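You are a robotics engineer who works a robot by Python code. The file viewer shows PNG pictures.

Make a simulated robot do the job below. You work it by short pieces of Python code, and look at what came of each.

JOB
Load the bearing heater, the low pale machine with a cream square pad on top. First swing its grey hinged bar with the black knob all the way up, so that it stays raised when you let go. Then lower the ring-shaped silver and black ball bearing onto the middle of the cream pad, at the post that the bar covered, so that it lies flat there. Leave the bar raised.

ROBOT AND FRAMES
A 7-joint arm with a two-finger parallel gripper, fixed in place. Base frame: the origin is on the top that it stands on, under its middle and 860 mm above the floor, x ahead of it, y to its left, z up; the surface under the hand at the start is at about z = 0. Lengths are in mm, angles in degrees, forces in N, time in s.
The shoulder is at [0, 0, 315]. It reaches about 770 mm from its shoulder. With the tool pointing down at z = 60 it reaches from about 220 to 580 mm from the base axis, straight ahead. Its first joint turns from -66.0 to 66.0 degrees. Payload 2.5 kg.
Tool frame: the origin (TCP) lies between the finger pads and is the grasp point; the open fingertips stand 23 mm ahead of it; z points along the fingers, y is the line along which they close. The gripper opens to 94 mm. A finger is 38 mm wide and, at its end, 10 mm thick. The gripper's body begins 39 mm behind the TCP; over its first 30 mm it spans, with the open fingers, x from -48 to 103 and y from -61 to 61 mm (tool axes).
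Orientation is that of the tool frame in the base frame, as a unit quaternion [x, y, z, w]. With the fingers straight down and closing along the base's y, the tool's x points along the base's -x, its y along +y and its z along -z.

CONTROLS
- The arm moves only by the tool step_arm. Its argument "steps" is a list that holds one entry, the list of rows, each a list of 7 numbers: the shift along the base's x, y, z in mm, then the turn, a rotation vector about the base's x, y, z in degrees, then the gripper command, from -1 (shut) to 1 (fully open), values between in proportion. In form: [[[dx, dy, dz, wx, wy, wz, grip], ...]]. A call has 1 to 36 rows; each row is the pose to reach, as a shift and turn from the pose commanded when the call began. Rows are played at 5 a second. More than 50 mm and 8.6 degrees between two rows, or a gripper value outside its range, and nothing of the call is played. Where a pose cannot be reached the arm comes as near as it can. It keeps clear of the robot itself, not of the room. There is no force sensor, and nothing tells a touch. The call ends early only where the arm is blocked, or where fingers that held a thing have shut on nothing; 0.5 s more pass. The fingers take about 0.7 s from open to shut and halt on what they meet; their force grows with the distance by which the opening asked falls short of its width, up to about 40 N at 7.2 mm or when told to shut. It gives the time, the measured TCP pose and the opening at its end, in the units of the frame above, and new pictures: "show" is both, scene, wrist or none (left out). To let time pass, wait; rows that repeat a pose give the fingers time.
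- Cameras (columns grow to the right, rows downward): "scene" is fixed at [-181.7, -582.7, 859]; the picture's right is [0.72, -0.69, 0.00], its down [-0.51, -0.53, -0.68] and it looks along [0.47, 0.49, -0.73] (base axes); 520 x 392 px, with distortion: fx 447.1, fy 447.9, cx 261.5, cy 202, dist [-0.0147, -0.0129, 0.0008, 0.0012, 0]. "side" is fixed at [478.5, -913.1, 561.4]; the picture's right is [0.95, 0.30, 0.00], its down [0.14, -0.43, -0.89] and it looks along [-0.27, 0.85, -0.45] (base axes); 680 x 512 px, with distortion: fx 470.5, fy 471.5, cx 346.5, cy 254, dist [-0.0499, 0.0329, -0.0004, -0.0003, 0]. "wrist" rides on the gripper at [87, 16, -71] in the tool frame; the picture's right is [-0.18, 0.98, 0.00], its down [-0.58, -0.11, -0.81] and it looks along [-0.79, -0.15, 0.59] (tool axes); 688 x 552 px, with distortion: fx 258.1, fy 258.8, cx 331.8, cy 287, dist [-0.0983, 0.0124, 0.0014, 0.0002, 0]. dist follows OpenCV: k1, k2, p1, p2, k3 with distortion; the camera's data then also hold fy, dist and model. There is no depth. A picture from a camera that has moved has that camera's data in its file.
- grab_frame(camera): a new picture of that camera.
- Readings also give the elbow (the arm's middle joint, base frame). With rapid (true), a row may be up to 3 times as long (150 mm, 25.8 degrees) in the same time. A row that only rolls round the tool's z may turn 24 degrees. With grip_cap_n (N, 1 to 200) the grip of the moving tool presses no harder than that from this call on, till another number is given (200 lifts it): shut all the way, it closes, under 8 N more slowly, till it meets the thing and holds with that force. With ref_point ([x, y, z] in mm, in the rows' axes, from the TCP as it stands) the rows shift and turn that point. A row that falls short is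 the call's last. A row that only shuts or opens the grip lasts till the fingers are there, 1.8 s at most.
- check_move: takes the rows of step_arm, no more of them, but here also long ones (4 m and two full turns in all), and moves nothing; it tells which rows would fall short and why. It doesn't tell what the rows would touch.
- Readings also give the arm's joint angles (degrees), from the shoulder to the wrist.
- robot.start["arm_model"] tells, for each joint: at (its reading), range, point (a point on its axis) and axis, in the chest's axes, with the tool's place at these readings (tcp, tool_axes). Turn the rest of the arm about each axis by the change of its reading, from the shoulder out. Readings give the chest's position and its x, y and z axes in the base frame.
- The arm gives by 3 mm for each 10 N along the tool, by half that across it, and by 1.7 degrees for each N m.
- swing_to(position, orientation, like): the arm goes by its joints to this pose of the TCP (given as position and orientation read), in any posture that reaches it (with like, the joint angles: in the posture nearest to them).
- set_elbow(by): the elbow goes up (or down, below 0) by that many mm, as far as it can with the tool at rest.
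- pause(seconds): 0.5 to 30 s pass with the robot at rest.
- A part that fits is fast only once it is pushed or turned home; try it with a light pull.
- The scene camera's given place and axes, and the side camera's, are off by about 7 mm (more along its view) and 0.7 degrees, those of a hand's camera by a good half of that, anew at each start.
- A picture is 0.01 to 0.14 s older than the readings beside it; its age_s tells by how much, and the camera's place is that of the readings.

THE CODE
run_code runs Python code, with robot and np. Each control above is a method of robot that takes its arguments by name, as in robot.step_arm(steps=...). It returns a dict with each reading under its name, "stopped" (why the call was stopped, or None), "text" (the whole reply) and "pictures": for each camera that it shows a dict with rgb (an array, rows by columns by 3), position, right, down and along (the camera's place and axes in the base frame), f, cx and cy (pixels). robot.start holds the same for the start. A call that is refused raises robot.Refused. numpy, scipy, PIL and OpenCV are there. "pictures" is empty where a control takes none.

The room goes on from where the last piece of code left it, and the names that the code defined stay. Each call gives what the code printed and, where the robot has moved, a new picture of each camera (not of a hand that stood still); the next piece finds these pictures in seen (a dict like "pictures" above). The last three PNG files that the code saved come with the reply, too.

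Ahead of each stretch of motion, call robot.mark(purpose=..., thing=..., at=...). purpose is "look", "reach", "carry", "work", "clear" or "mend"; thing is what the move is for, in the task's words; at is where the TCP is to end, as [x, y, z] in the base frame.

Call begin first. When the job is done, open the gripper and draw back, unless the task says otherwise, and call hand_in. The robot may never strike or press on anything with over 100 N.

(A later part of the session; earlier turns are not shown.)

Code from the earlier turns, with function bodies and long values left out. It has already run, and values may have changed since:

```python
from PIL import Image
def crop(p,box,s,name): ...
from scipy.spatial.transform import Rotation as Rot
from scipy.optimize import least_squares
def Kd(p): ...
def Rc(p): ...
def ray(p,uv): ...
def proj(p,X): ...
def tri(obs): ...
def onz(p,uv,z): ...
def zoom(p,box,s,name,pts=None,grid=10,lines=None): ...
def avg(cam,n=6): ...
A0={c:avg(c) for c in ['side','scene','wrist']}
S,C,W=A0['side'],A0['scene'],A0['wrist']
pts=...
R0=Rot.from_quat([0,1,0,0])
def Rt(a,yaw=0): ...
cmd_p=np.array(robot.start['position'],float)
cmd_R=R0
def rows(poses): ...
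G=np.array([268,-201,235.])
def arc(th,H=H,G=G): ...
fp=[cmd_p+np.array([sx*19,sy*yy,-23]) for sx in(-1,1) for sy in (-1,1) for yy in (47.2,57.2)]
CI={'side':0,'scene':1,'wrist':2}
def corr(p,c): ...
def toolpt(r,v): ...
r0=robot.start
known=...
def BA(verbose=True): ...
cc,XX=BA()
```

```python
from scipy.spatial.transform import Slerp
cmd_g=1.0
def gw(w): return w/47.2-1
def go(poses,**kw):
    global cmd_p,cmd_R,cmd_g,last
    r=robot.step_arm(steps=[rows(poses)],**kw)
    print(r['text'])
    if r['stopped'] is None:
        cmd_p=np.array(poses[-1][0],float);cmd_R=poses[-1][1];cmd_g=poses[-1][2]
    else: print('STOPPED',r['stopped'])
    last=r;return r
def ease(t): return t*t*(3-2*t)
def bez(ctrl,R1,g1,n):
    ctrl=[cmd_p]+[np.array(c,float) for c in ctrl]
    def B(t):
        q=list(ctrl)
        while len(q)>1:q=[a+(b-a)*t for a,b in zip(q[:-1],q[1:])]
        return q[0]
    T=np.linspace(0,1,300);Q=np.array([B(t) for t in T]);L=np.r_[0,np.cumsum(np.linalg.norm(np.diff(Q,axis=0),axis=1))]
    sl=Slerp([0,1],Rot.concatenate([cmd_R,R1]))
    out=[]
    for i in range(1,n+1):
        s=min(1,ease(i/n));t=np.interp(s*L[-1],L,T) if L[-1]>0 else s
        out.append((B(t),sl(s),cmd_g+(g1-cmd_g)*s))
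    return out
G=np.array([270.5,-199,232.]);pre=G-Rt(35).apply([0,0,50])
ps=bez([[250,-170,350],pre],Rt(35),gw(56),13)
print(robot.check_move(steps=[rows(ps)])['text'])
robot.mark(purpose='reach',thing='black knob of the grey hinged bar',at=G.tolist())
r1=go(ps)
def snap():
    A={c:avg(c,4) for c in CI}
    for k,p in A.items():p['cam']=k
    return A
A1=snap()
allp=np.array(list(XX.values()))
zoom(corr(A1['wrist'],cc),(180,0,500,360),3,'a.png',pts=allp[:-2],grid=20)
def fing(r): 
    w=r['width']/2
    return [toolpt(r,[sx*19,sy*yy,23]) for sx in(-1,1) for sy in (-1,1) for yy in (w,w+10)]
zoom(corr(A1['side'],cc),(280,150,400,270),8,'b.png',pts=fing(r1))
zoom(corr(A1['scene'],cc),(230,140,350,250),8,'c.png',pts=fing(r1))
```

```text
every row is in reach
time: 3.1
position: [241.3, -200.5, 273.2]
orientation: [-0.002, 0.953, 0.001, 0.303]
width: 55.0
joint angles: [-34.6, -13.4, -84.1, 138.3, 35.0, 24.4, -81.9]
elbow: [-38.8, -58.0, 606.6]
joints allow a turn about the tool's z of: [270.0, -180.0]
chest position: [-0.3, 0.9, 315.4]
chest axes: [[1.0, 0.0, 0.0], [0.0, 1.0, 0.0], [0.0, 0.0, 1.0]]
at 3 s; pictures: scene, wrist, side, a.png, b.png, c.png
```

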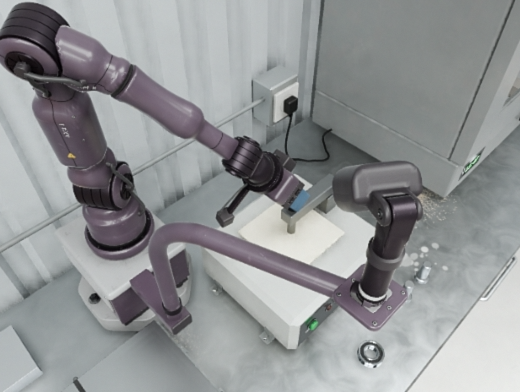

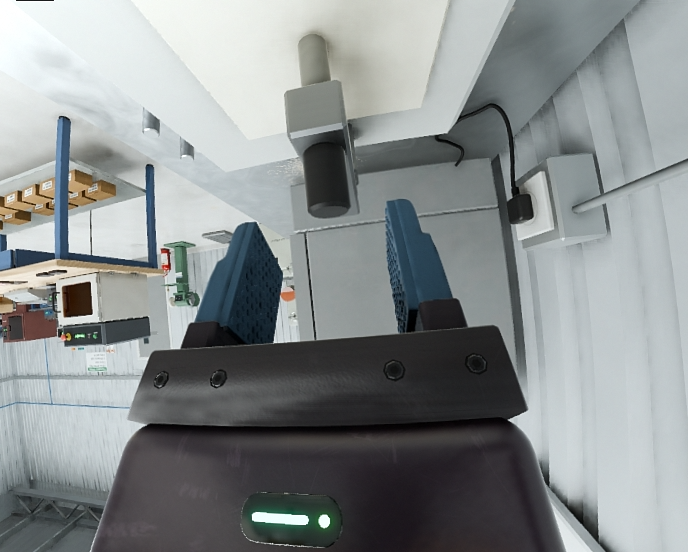

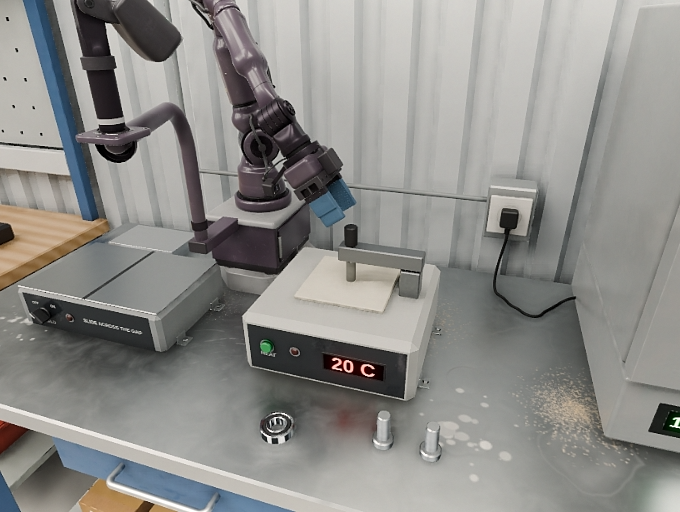

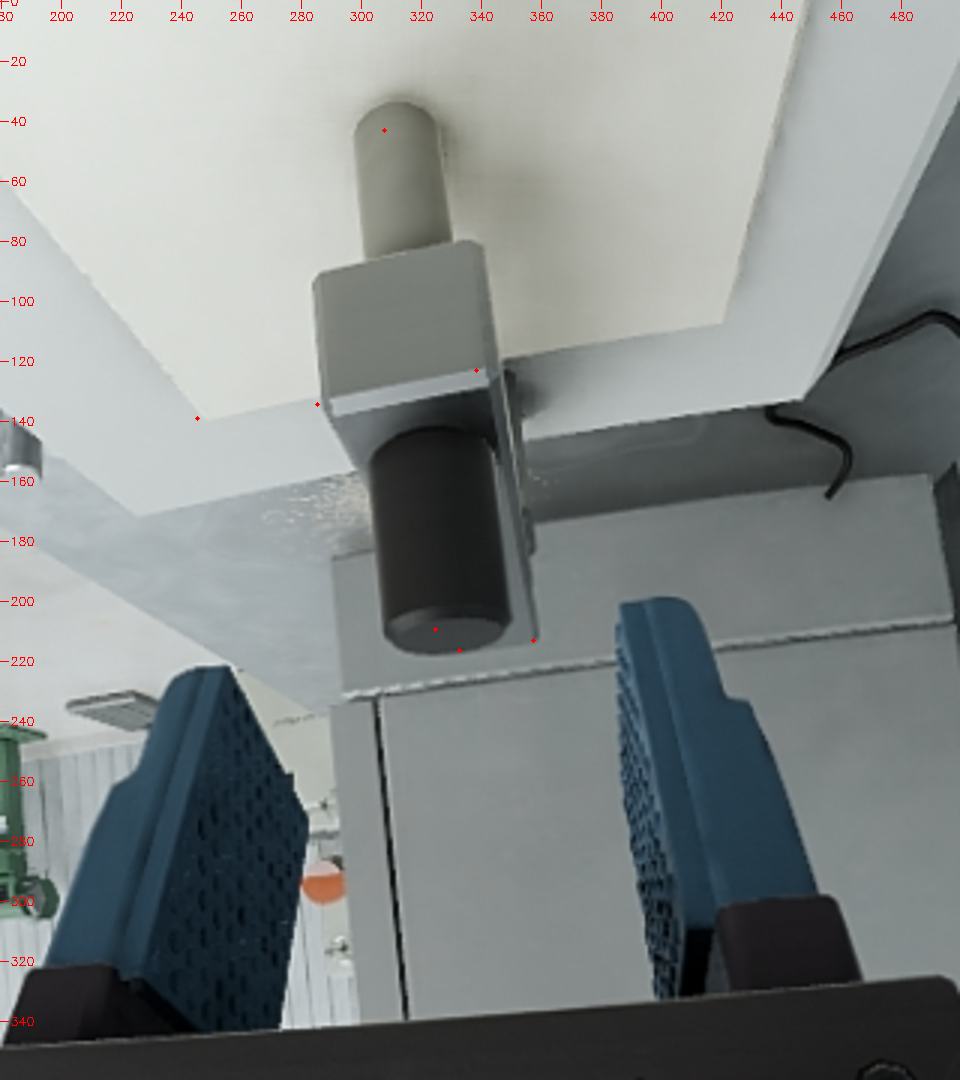

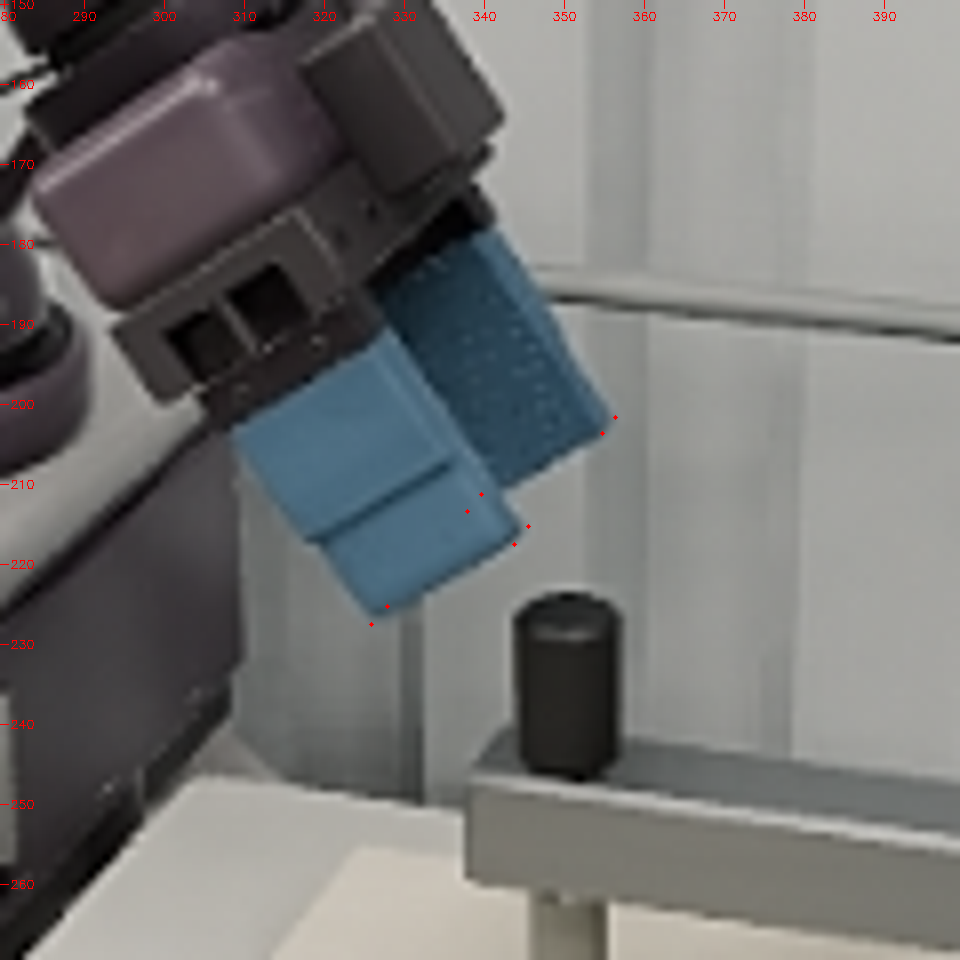

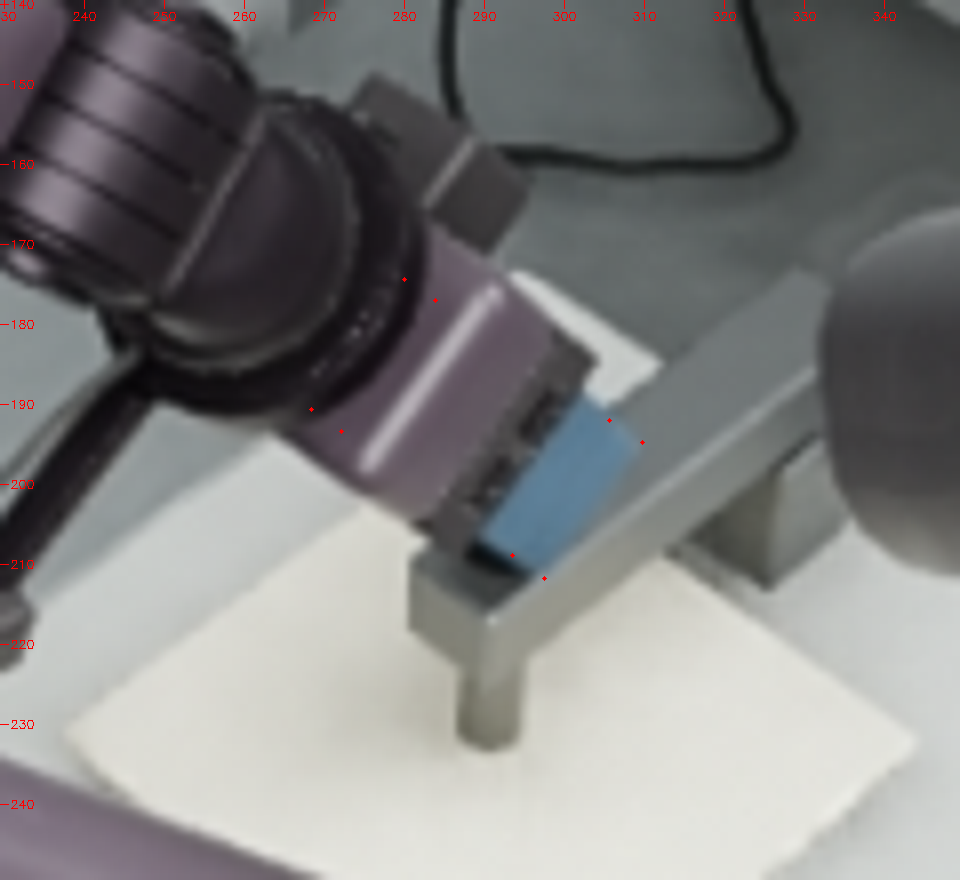

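```python
W1,S1,C1=A1['wrist'],A1['side'],A1['scene']
for k,uv in {'knobtop':(328.7,210.3),'postbase':(312,44.7),'pad+-':(249.7,140),'pad++':(421,107),'bar--':(289,136.8),'bar-+':(344.7,126.2),'bar++':(359,213.7)}.items(): pts[k].append((W1,uv))
w=27.5
known+=[(W1,(256,222),toolpt(r1,[19,-w,23]),1.5),(W1,(282.7,272.3),toolpt(r1,[-19,-w,23]),1.5),(W1,(386.7,201),toolpt(r1,[19,w,23]),1.5),
(S1,(326,227.2),toolpt(r1,[19,-w-10,23]),.6),(S1,(343.5,217.2),toolpt(r1,[-19,-w-10,23]),.6),(S1,(354.6,203.6),toolpt(r1,[-19,w,23]),.6),
(C1,(309.6,194.8),toolpt(r1,[-19,-w-10,23]),.6),(C1,(297,211.5),toolpt(r1,[19,-w-10,23]),.6)]
cc,XX=BA()
Sc=corr(S,cc)
def ony(p,uv,y):
    o,v=ray(p,uv);return o+v*(y-o[1])/v[1]
for n,xy in {'pil bl':(912,645),'pil br':(1066,668),'pil tl':(926,449),'pil tr':(1076,470),'bar br':(1090,455),'bar bl':(425,358),'bar tr':(1100,345),'bar tl':(425,255)}.items():
    print(n,ony(Sc,(285+(xy[0]+.5)/8-.5,215+(xy[1]+.5)/8-.5),XX['postbase'][1]-14).round(1))
```

```text
[[ 3.83  0.52  1.09  0.05 -0.26  0.22]
 [-0.06  2.53  6.42  0.11  0.07 -0.22]
 [ 2.55 -2.17  2.95 -0.04 -0.24  0.09]] 35.35682114771521
knobtop [ 270.5 -198.5  233.5] [0.7 0.6 0.5] [(0.1, -0.1), (-0.2, 0.1), (0.1, 0.3), (-0.2, -0.0)]
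postbase [ 271.4 -198.   126.2] [0.8 0.7 0.8] [(-0.1, 0.9), (0.1, 0.3), (1.6, -2.0), (-0.3, 0.2)]
pad-- [ 193.  -276.7  126. ] [1.  1.7 0.8] [(0.1, -1.2), (-0.9, 0.9)]
pad+- [ 350.6 -277.3  126.1] [1.1 1.  0.8] [(0.3, -0.7), (0.0, -0.3), (-1.4, -0.3)]
pad-+ [ 191.9 -120.2  126.3] [0.8 1.  0.8] [(-0.5, 0.3), (-0.1, -0.2), (0.6, 0.2)]
bar-- [ 252.2 -212.1  198.6] [0.7 0.6 0.6] [(0.3, 0.0), (-0.1, -0.0), (-1.1, 0.4), (0.2, -0.1)]
bar-+ [ 252.  -184.2  198.7] [0.8 0.6 0.7] [(-0.3, -0.5), (0.4, 0.1), (-0.6, -0.2)]
bar++ [ 400.  -183.5  198.7] [0.9 0.9 0.7] [(-0.1, 0.0), (-0.1, -0.1), (0.4, 0.1), (-0.4, -0.2)]
bar+- [ 399.1 -209.8  198.7] [1.  1.7 0.8] [(0.2, 0.0), (-0.2, -0.6)]
bearing [ 233.6 -456.2   13.8] [1.2 1.4 1.9] [(-0.0, 0.0), (-0.0, -0.0)]
pad++ [ 349.7 -118.5  126.2] [1.3 1.1 0.8] [(1.0, -0.3), (-0.3, -0.1)]
[('wrist', (5.6, -2.1)), ('wrist', (5.2, 0.1)), ('wrist', (2.5, -0.4)), ('wrist', (1.5, 2.3)), ('side', (0.2, -0.2)), ('side', (-0.2, -0.0)), ('side', (0.1, -0.1)), ('scene', (-0.1, 0.2)), ('scene', (0.3, -0.2)), ('scene', (0.0, 0.2)), ('scene', (0.2, -0.0)), ('wrist', (-1.3, -0.9)), ('wrist', (-0.2, 2.0)), ('wrist', (-6.8, 0.7)), ('side', (-0.4, 0.4)), ('side', (-0.0, 0.4)), ('side', (-0.0, 0.2)), ('scene', (0.2, 0.3)), ('scene', (0.5, 0.6))]
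pil bl [ 364. -212.  120.]
pil br [ 398.1 -212.   120.6]
pil tl [ 364.2 -212.   169.2]
pil tr [ 396.5 -212.   169.6]
bar br [ 399.1 -212.   173.7]
bar bl [ 251.5 -212.   173.1]
bar tr [ 399.2 -212.   199.8]
bar tl [ 251.6 -212.   198.4]
at 3 s; pictures: none, as the robot has not moved
```

```python
for r,p in [(r0,robot.start['pictures']['wrist']),(r0,W),(r1,W1),(r1,seen['wrist'])]:
    R=Rot.from_quat(r['orientation']);print(p['position'],R.inv().apply(p['position']-np.array(r['position'])).round(2),R.inv().apply(Rc(p)).round(4).tolist())
g=robot.grab_frame(camera='wrist');print(g['text'],r1['position'],r1['orientation'],cmd_p)
```

```text
[232.1  99.3 494.1] [ 86.9  13.3 -71.2] [[-0.1821, 0.9832, -0.0002], [-0.5824, -0.1081, -0.8056], [-0.7923, -0.1466, 0.5924]]
[232.1  99.3 494.1] [ 86.9  13.3 -71.2] [[-0.1821, 0.9832, -0.0002], [-0.5824, -0.1081, -0.8056], [-0.7923, -0.1466, 0.5924]]
[ 129.6 -183.7  281.1] [ 86.57  17.3  -70.9 ] [[-0.1855, 0.9826, 0.0021], [-0.5828, -0.1083, -0.8054], [-0.7912, -0.1506, 0.5928]]
[ 129.6 -183.7  281.1] [ 86.57  17.3  -70.9 ] [[-0.1855, 0.9826, 0.0021], [-0.5828, -0.1083, -0.8054], [-0.7912, -0.1506, 0.5928]]
taken [241.3, -200.5, 273.2] [-0.002, 0.953, 0.001, 0.303] [ 241.82117818 -199.          272.95760221]
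at 3 s; pictures: none, as the robot has not moved
```

```python
G=np.array([271,-198.5,232.]);H=np.array([381,-198.5,186.])
r=go(bez([G],Rt(35),gw(44),5))
r2=go([(G,Rt(35),-1)],grip_cap_n=14)
A2=snap()
if 17<r2['width']<25:
    def sw(t): return (arc(t,H,G),Rt(35-.5*t),-1)
    robot.mark(purpose='work',thing='grey hinged bar with the black knob',at=arc(105,H,G).tolist())
    r3=go([sw(t) for t in (2,6,12,18,24,30,35)])
    A3=snap()
def barbox(t,H):
    R=Rot.from_euler('y',t,degrees=True)
    f=lambda L:H+R.apply(np.array(L,float)-H)
    return [f([[251.6,-212,173],[399.3,-212,173],[399.3,-212,199],[251.6,-212,199],[251.6,-212,173]]),f([[271,-198.3,199],[271,-198.3,233.5]])]
zoom(corr(A2['side'],cc),(300,170,450,310),7,'a.png',pts=fing(r2),lines=barbox(0,H))
zoom(corr(A3['side'],cc),(300,170,450,310),7,'b.png',pts=fing(r3),lines=barbox(35,H))
Image.fromarray(np.hstack([A2['wrist']['rgb'][:360,150:520],A3['wrist']['rgb'][:360,150:520]])).resize((1480,720),Image.BICUBIC).save('c.png')
```

```text
time: 4.8
position: [270.3, -201.4, 232.0]
orientation: [0.001, 0.953, -0.001, 0.302]
width: 45.2
joint angles: [-63.3, -28.6, -104.6, 137.2, -9.7, 10.4, -40.1]
elbow: [-44.9, -144.9, 575.5]
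joints allow a turn about the tool's z of: [210.0, -160.0]
chest position: [-0.3, 0.9, 315.4]
chest axes: [[1.0, 0.0, 0.0], [0.0, 1.0, 0.0], [0.0, 0.0, 1.0]]
time: 6.7
position: [269.5, -199.9, 232.0]
orientation: [-0.001, 0.954, 0.0, 0.301]
width: 23.3
joint angles: [-63.5, -28.5, -104.6, 137.2, -9.6, 10.3, -40.1]
elbow: [-43.6, -148.3, 575.4]
joints allow a turn about the tool's z of: [210.0, -160.0]
chest position: [-0.3, 0.9, 315.4]
chest axes: [[1.0, 0.0, 0.0], [0.0, 1.0, 0.0], [0.0, 0.0, 1.0]]
time: 8.0
position: [283.9, -199.7, 254.4]
orientation: [0.001, 0.972, 0.004, 0.235]
width: 23.2
joint angles: [-63.9, -37.3, -93.4, 130.3, -44.3, 30.0, -2.2]
elbow: [-56.6, -175.7, 549.4]
out of reach, approached as far as the arm can: row 4 (row 4: joint 1 at its end (1 is at the shoulder); short by 6.0 mm and 2.0 degrees)
joints allow a turn about the tool's z of: [180.0, -180.0]
chest position: [-0.3, 0.9, 315.4]
chest axes: [[1.0, 0.0, -0.0001], [0.0, 1.0, 0.0], [0.0001, 0.0, 1.0]]
at 8 s; pictures: scene, wrist, side, a.png, b.png, c.png
```

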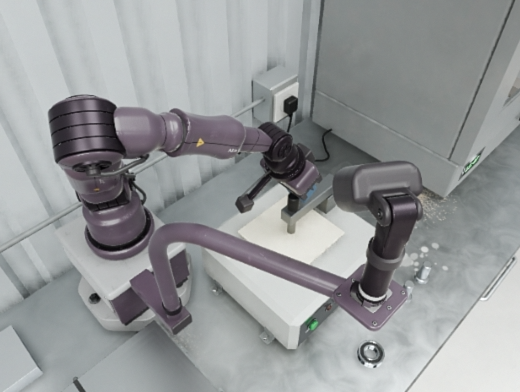

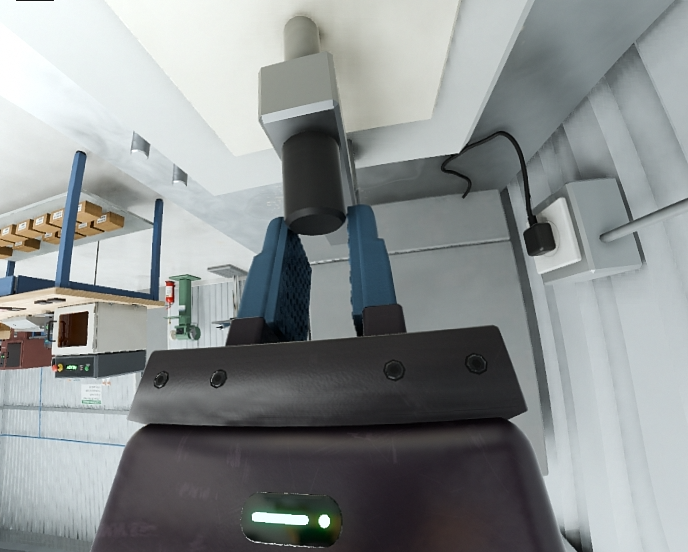

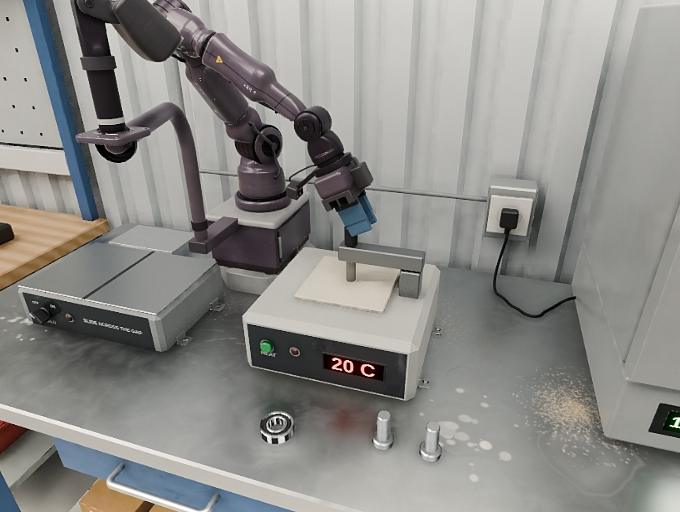

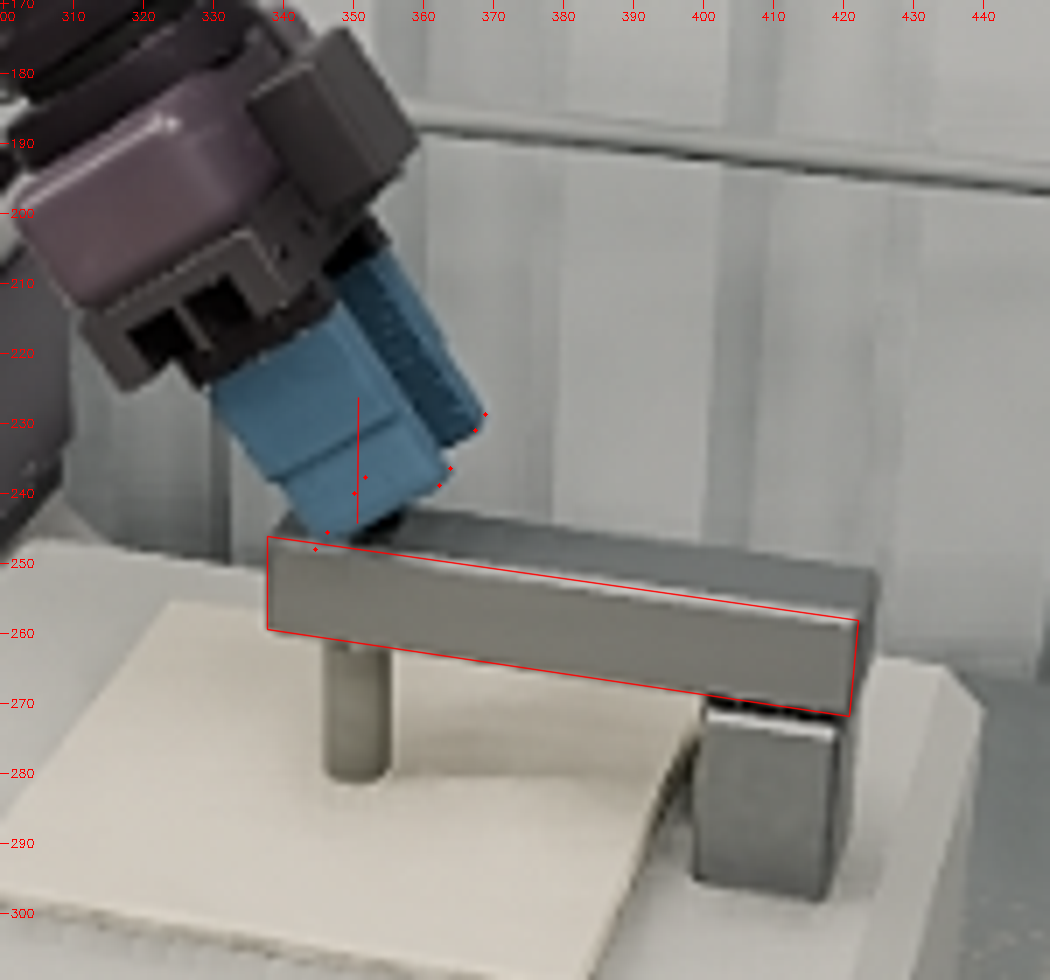

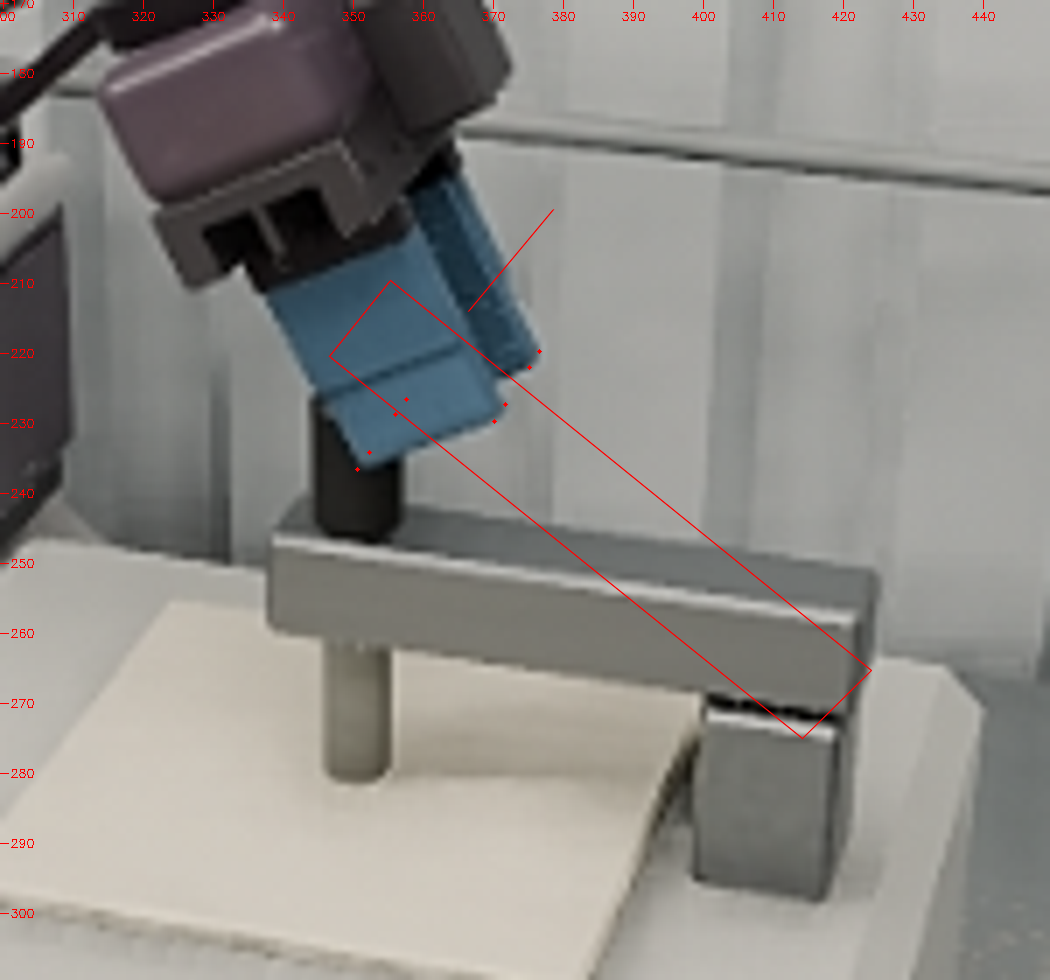

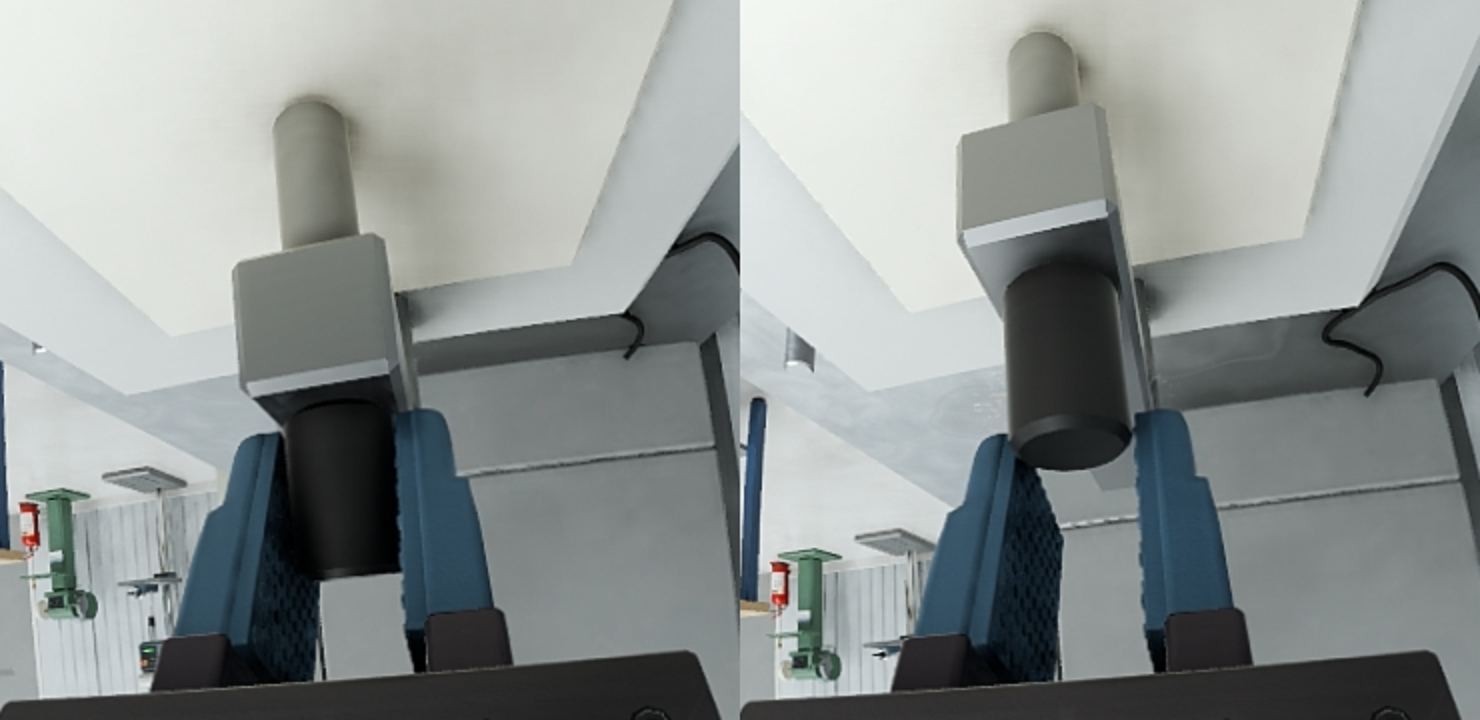

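```python
M=robot.start['arm_model'];ch=np.array([0,0,315.])
def fk(q,full=False):
    R=np.eye(3);t=np.zeros(3);J=[]
    for a,p,qi,q0 in zip(M['axis'],M['point'],q,M['at']):
        a=np.array(a)/np.linalg.norm(a);p=np.array(p);J.append(R@p+t+ch)
        Ri=Rot.from_rotvec(a*np.radians(qi-q0)).as_matrix()
        t=R@(p-Ri@p)+t;R=R@Ri
    P=R@np.array(M['tcp'])+t+ch;Q=Rot.from_matrix(R@np.array(M['tool_axes']).T)
    return (P,Q,J) if full else (P,Q)
def ik(P,Q,q0,j3=None):
    q0=np.array(q0,float)
    def f(q):
        p,R=fk(q);r=np.r_[p-P,(R*Q.inv()).as_rotvec(degrees=True)*3,(q-q0)*1e-3]
        return r if j3 is None else np.r_[r,q[2]-j3]
    s=least_squares(f,q0,bounds=np.array(M['range']).T);return s.x,s.cost
for r in (r0,r1,r2,r3):
    p,R=fk(r['joint angles']);print(p.round(1),r['position'],R.as_quat().round(3))
print([ (A['wrist']['position']-Rot.from_quat(r['orientation']).apply([87,16,-71])).round(1) for A,r in ((A0,r0),(A1,r1),(A2,r2),(A3,r3))])
qc=np.array(r3['joint angles'])
for Pl,al in [((272,-199,300),27),((265,-199,290),27),((272,-199,330),27)]:
    ql,c=ik(np.array(Pl),Rt(al),qc);print('lift',Pl,ql.round(0),round(c,2))
    for Pe,ae in [((258,-198,285),15),((255,-198,300),15)]:
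        qe,c=ik(np.array(Pe),Rt(ae),[40,10,0,120,0,50,-40],0);print(' end',qe.round(0))
        for s in np.linspace(0,1,7):
            p,R=fk(ql+(qe-ql)*s);print('   ',p.round(0),R.apply([0,0,1]).round(2),(p+R.apply([100,16,-60])).round(0))
print(ik(np.array([233,-456,26]),R0,[60,60,0,70,0,50,-60],0))
```

```text
[318.2  84.1 422.4] [319.0, 86.0, 422.9] [-0.     1.    -0.    -0.001]
[ 240.7 -200.9  272.8] [241.3, -200.5, 273.2] [-0.001  0.953 -0.     0.302]
[ 270.1 -200.2  231.4] [269.5, -199.9, 232.0] [-0.     0.953  0.     0.302]
[ 284.2 -199.6  253.9] [283.9, -199.7, 254.4] [0.001 0.972 0.004 0.235]
[array([319.1,  83.3, 423.1]), array([ 241.7, -199.2,  273.4]), array([ 271.5, -199.3,  231.3]), array([ 284.4, -201.1,  253.9])]
lift (272, -199, 300) [-54. -39. -79. 128. -40.  40.  -5.] 0.0
 end [ 43.   2.  -0. 126.  15.  42. -53.]
    [ 272. -199.  300.] [ 0.45 -0.   -0.89] [ 156. -183.  308.]
    [ 256. -207.  342.] [ 0.48 -0.1  -0.87] [ 140. -186.  345.]
    [ 247. -205.  363.] [ 0.45 -0.18 -0.87] [ 132. -183.  368.]
    [ 247. -200.  364.] [ 0.4  -0.21 -0.89] [ 132. -178.  375.]
    [ 250. -198.  348.] [ 0.33 -0.19 -0.92] [ 136. -176.  367.]
    [ 255. -198.  318.] [ 0.28 -0.12 -0.95] [ 142. -178.  346.]
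    [ 258. -198.  285.] [ 0.26 -0.   -0.97] [ 146. -182.  317.]
 end [ 43.   0.  -0. 125.  15.  45. -53.]
    [ 272. -199.  300.] [ 0.45 -0.   -0.89] [ 156. -183.  308.]
    [ 255. -208.  343.] [ 0.47 -0.1  -0.87] [ 139. -187.  346.]
    [ 245. -206.  366.] [ 0.45 -0.17 -0.88] [ 129. -184.  371.]
    [ 243. -202.  370.] [ 0.4  -0.21 -0.89] [ 128. -178.  380.]
    [ 246. -198.  356.] [ 0.33 -0.19 -0.92] [ 132. -176.  375.]
    [ 251. -198.  330.] [ 0.28 -0.12 -0.95] [ 138. -178.  358.]
    [ 255. -198.  300.] [ 0.26 -0.   -0.97] [ 143. -182.  332.]
lift (265, -199, 290) [-53. -39. -80. 130. -41.  38.  -5.] 0.0
 end [ 43.   2.  -0. 126.  15.  42. -53.]
    [ 265. -199.  290.] [ 0.45 -0.   -0.89] [ 149. -183.  298.]
    [ 250. -208.  333.] [ 0.47 -0.11 -0.87] [ 134. -188.  336.]
    [ 242. -207.  357.] [ 0.45 -0.18 -0.87] [ 127. -185.  361.]
    [ 242. -203.  360.] [ 0.4  -0.21 -0.89] [ 127. -180.  370.]
    [ 247. -200.  345.] [ 0.33 -0.2  -0.92] [ 133. -178.  364.]
    [ 253. -199.  317.] [ 0.28 -0.12 -0.95] [ 140. -179.  345.]
    [ 258. -198.  285.] [ 0.26 -0.   -0.97] [ 146. -182.  317.]
 end [ 43.   0.  -0. 125.  15.  45. -53.]
    [ 265. -199.  290.] [ 0.45 -0.   -0.89] [ 149. -183.  298.]
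    [ 249. -209.  334.] [ 0.47 -0.1  -0.88] [ 133. -188.  337.]
    [ 239. -209.  359.] [ 0.45 -0.18 -0.88] [ 124. -185.  364.]
    [ 238. -204.  365.] [ 0.39 -0.21 -0.89] [ 123. -180.  376.]
    [ 242. -201.  353.] [ 0.33 -0.19 -0.92] [ 129. -177.  372.]
    [ 249. -199.  329.] [ 0.28 -0.12 -0.95] [ 136. -178.  357.]
    [ 255. -198.  300.] [ 0.26 -0.   -0.97] [ 143. -182.  332.]
lift (272, -199, 330) [-51. -40. -73. 125. -38.  46.  -5.] 0.0
 end [ 43.   2.  -0. 126.  15.  42. -53.]
    [ 272. -199.  330.] [ 0.45 -0.   -0.89] [ 156. -183.  338.]
    [ 256. -201.  366.] [ 0.47 -0.09 -0.88] [ 140. -182.  370.]
    [ 249. -196.  381.] [ 0.45 -0.16 -0.88] [ 133. -176.  386.]
    [ 250. -192.  376.] [ 0.4  -0.19 -0.9 ] [ 134. -172.  388.]
    [ 254. -191.  355.] [ 0.33 -0.18 -0.93] [ 139. -172.  375.]
    [ 257. -194.  322.] [ 0.28 -0.11 -0.95] [ 144. -176.  350.]
    [ 258. -198.  285.] [ 0.26 -0.   -0.97] [ 146. -182.  317.]
 end [ 43.   0.  -0. 125.  15.  45. -53.]
    [ 272. -199.  330.] [ 0.45 -0.   -0.89] [ 156. -183.  338.]
    [ 255. -202.  367.] [ 0.47 -0.09 -0.88] [ 139. -183.  371.]
    [ 246. -198.  384.] [ 0.45 -0.16 -0.88] [ 130. -177.  389.]
    [ 245. -193.  382.] [ 0.4  -0.19 -0.9 ] [ 130. -172.  393.]
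    [ 249. -192.  363.] [ 0.33 -0.17 -0.93] [ 135. -172.  383.]
    [ 253. -194.  334.] [ 0.28 -0.11 -0.95] [ 140. -176.  362.]
    [ 255. -198.  300.] [ 0.26 -0.   -0.97] [ 143. -182.  332.]
(array([ 6.29391153e+01,  6.84709308e+01,  6.25920850e-07,  6.90057335e+01,
       -4.73108623e-03,  4.25288826e+01, -6.29247694e+01]), np.float64(7.287776966440595e-05))
at 8 s; pictures: none, as the robot has not moved
```

```python
cmd_p=np.array([284.2,-199.8,254.2]);cmd_R=Rot.from_quat(r3['orientation']);cmd_g=gw(46)
def go(poses,check=True,**kw):
    global cmd_p,cmd_R,cmd_g,last
    if check:
        t=robot.check_move(steps=[rows(poses)])['text']
        if 'every row is in reach' not in t: raise RuntimeError(t)
    r=robot.step_arm(steps=[rows(poses)],**kw);last=r
    print(r['text'].split('joints allow')[0].split('chest')[0])
    if r['stopped'] is None and 'out of reach' not in r['text']:
        cmd_p=np.array(poses[-1][0],float);cmd_R=poses[-1][1];cmd_g=poses[-1][2]
    else:
        cmd_p=np.array(r['position']);cmd_R=Rot.from_quat(r['orientation']);raise RuntimeError('STOPPED %s'%r['stopped'])
    return r
A_G=15
G=np.array([271,-198.5,229.]);pre=G-Rt(A_G).apply([0,0,58])
qe,_=ik(pre,Rt(A_G),[40,10,0,120,0,50,-40],0);print(qe.round(0),ik(G,Rt(A_G),qe,0)[0].round(0))
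robot.mark(purpose='mend',thing='black knob of the grey hinged bar',at=G.tolist())
go(bez([[282,-199,292]],cmd_R,gw(46),4),grip_cap_n=200)
r4=robot.swing_to(position=pre.tolist(),orientation=Rt(A_G).as_quat().tolist(),like=qe.tolist());print(r4['text'])
cmd_p=pre.copy();cmd_R=Rt(A_G)
A4=snap()
```

```text
[ 43.   2.  -0. 126.  15.  42. -54.] [ 41.  11.   0. 128.  19.  31. -57.]
time: 9.1
position: [282.6, -199.0, 296.2]
orientation: [0.0, 0.972, 0.001, 0.237]
width: 46.2
joint angles: [-56.9, -37.7, -82.6, 127.4, -39.4, 37.8, -4.7]
elbow: [-74.7, -165.3, 556.2]

time: 12.7
position: [255.9, -197.9, 285.9]
orientation: [-0.001, 0.991, 0.001, 0.13]
width: 46.2
joint angles: [33.2, 2.0, -10.2, 126.1, 16.0, 42.1, -54.4]
elbow: [30.6, -23.4, 614.3]
chest position: [-0.3, 0.9, 315.4]
chest axes: [[1.0, 0.0, 0.0], [0.0, 1.0, 0.0], [0.0, 0.0, 1.0]]
at 13 s; pictures: scene, wrist, side
```

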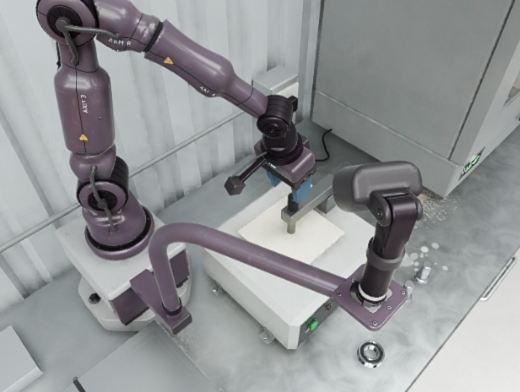

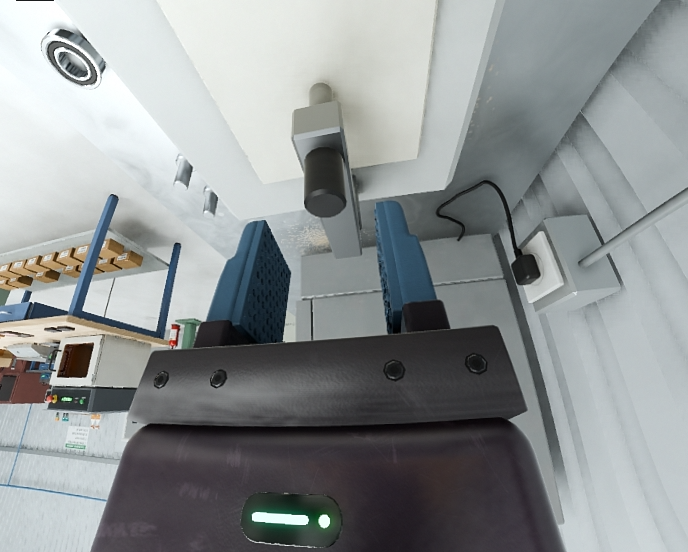

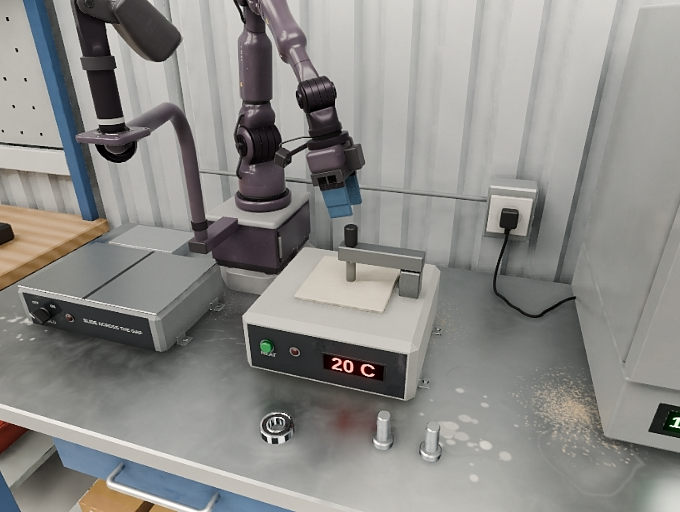

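```python
G=np.array([271,-198.5,229.]);H=np.array([381,-198.5,186.])
def sw(t): return (arc(t,H,G),Rt(max(A_G-t,-20)),-1)
print(robot.check_move(steps=[rows(bez([G],Rt(A_G),cmd_g,5)+[sw(t) for t in range(5,111,5)])])['text'])
r=go(bez([G],Rt(A_G),cmd_g,5))
r5=go([(G,Rt(A_G),-1)])
A5=snap()
robot.mark(purpose='work',thing='grey hinged bar with the black knob',at=arc(105,H,G).tolist())
r6=go([sw(t) for t in (1,3,6,10,14,18,22,24)])
A6=snap()
zoom(corr(A5['side'],cc),(300,170,450,310),7,'a.png',pts=fing(r5),lines=barbox(0,H))
zoom(corr(A6['side'],cc),(300,170,450,310),7,'b.png',pts=fing(r6),lines=barbox(24,H))
Image.fromarray(np.hstack([A5['wrist']['rgb'][:360,150:520],A6['wrist']['rgb'][:360,150:520]])).resize((1480,720),Image.BICUBIC).save('c.png')
```

```text
every row is in reach
time: 14.0
position: [271.1, -197.5, 230.8]
orientation: [-0.001, 0.991, 0.001, 0.13]
width: 46.2
joint angles: [33.3, 11.4, -8.5, 127.9, 22.6, 31.5, -59.9]
elbow: [66.4, -49.9, 605.2]

time: 14.8
position: [271.0, -197.5, 230.8]
orientation: [-0.001, 0.991, 0.001, 0.13]
width: 23.3
joint angles: [33.3, 11.3, -8.5, 128.0, 22.6, 31.4, -59.9]
elbow: [66.4, -49.9, 605.2]

time: 16.6
position: [279.8, -197.3, 244.6]
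orientation: [0.001, 1.0, 0.002, -0.015]
width: 23.0
joint angles: [23.8, 16.1, -12.4, 116.6, 3.3, 49.3, -37.9]
elbow: [96.2, -48.6, 595.2]

Traceback (most recent call last):
  File "code12", line 9, in <module>
    r6=go([sw(t) for t in (1,3,6,10,14,18,22,24)])
  File "code11", line 13, in go
    cmd_p=np.array(r['position']);cmd_R=Rot.from_quat(r['orientation']);raise RuntimeError('STOPPED %s'%r['stopped'])
                                                                        ^^^^^^^^^^^^^^^^^^^^^^^^^^^^^^^^^^^^^^^^^^^^^
RuntimeError: STOPPED stopped in row 7: the arm was blocked; the commanded pose is now the measured one
at 17 s; pictures: scene, wrist, side
```

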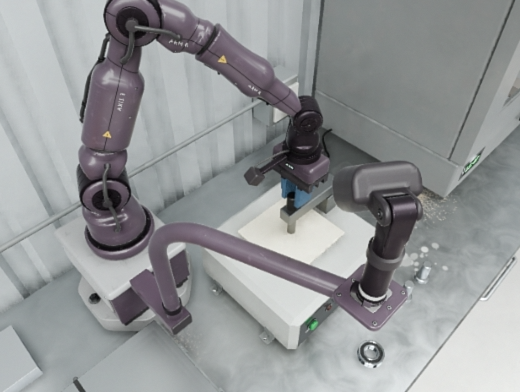

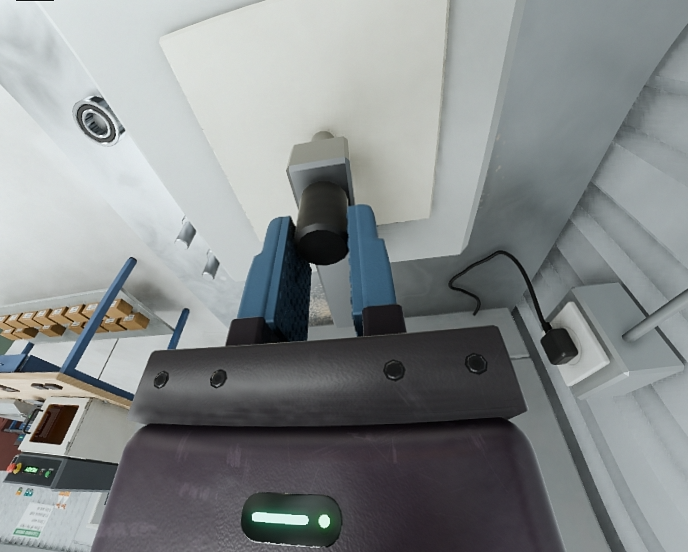

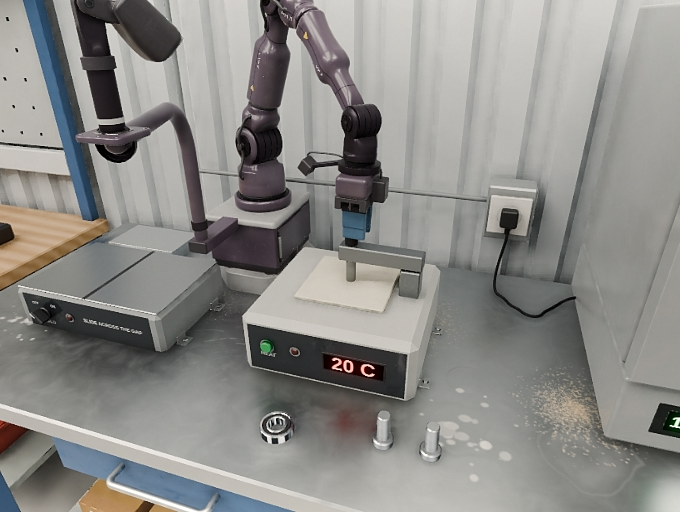

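```python
r6=last;print(r6['text'])
A6={c:avg(c,10) for c in CI}
for k,p in A6.items():p['cam']=k
zoom(corr(A5['side'],cc),(320,200,440,310),9,'a.png',pts=fing(r5))
zoom(corr(A6['side'],cc),(320,200,440,310),9,'b.png',pts=fing(r6))
Image.fromarray(np.hstack([A5['wrist']['rgb'][60:360,200:460],A6['wrist']['rgb'][60:360,200:460]])).resize((1560,900),Image.BICUBIC).save('c.png')
```

```text
time: 16.6
position: [279.8, -197.3, 244.6]
orientation: [0.001, 1.0, 0.002, -0.015]
width: 23.0
joint angles: [23.8, 16.1, -12.4, 116.6, 3.3, 49.3, -37.9]
elbow: [96.2, -48.6, 595.2]
joints allow a turn about the tool's z of: [260.0, -140.0]
chest position: [-0.3, 0.9, 315.4]
chest axes: [[1.0, 0.0, 0.0], [0.0, 1.0, 0.0], [0.0, 0.0, 1.0]]
stopped in row 7: the arm was blocked; the commanded pose is now the measured one
at 17 s; pictures: a.png, b.png, c.png
```

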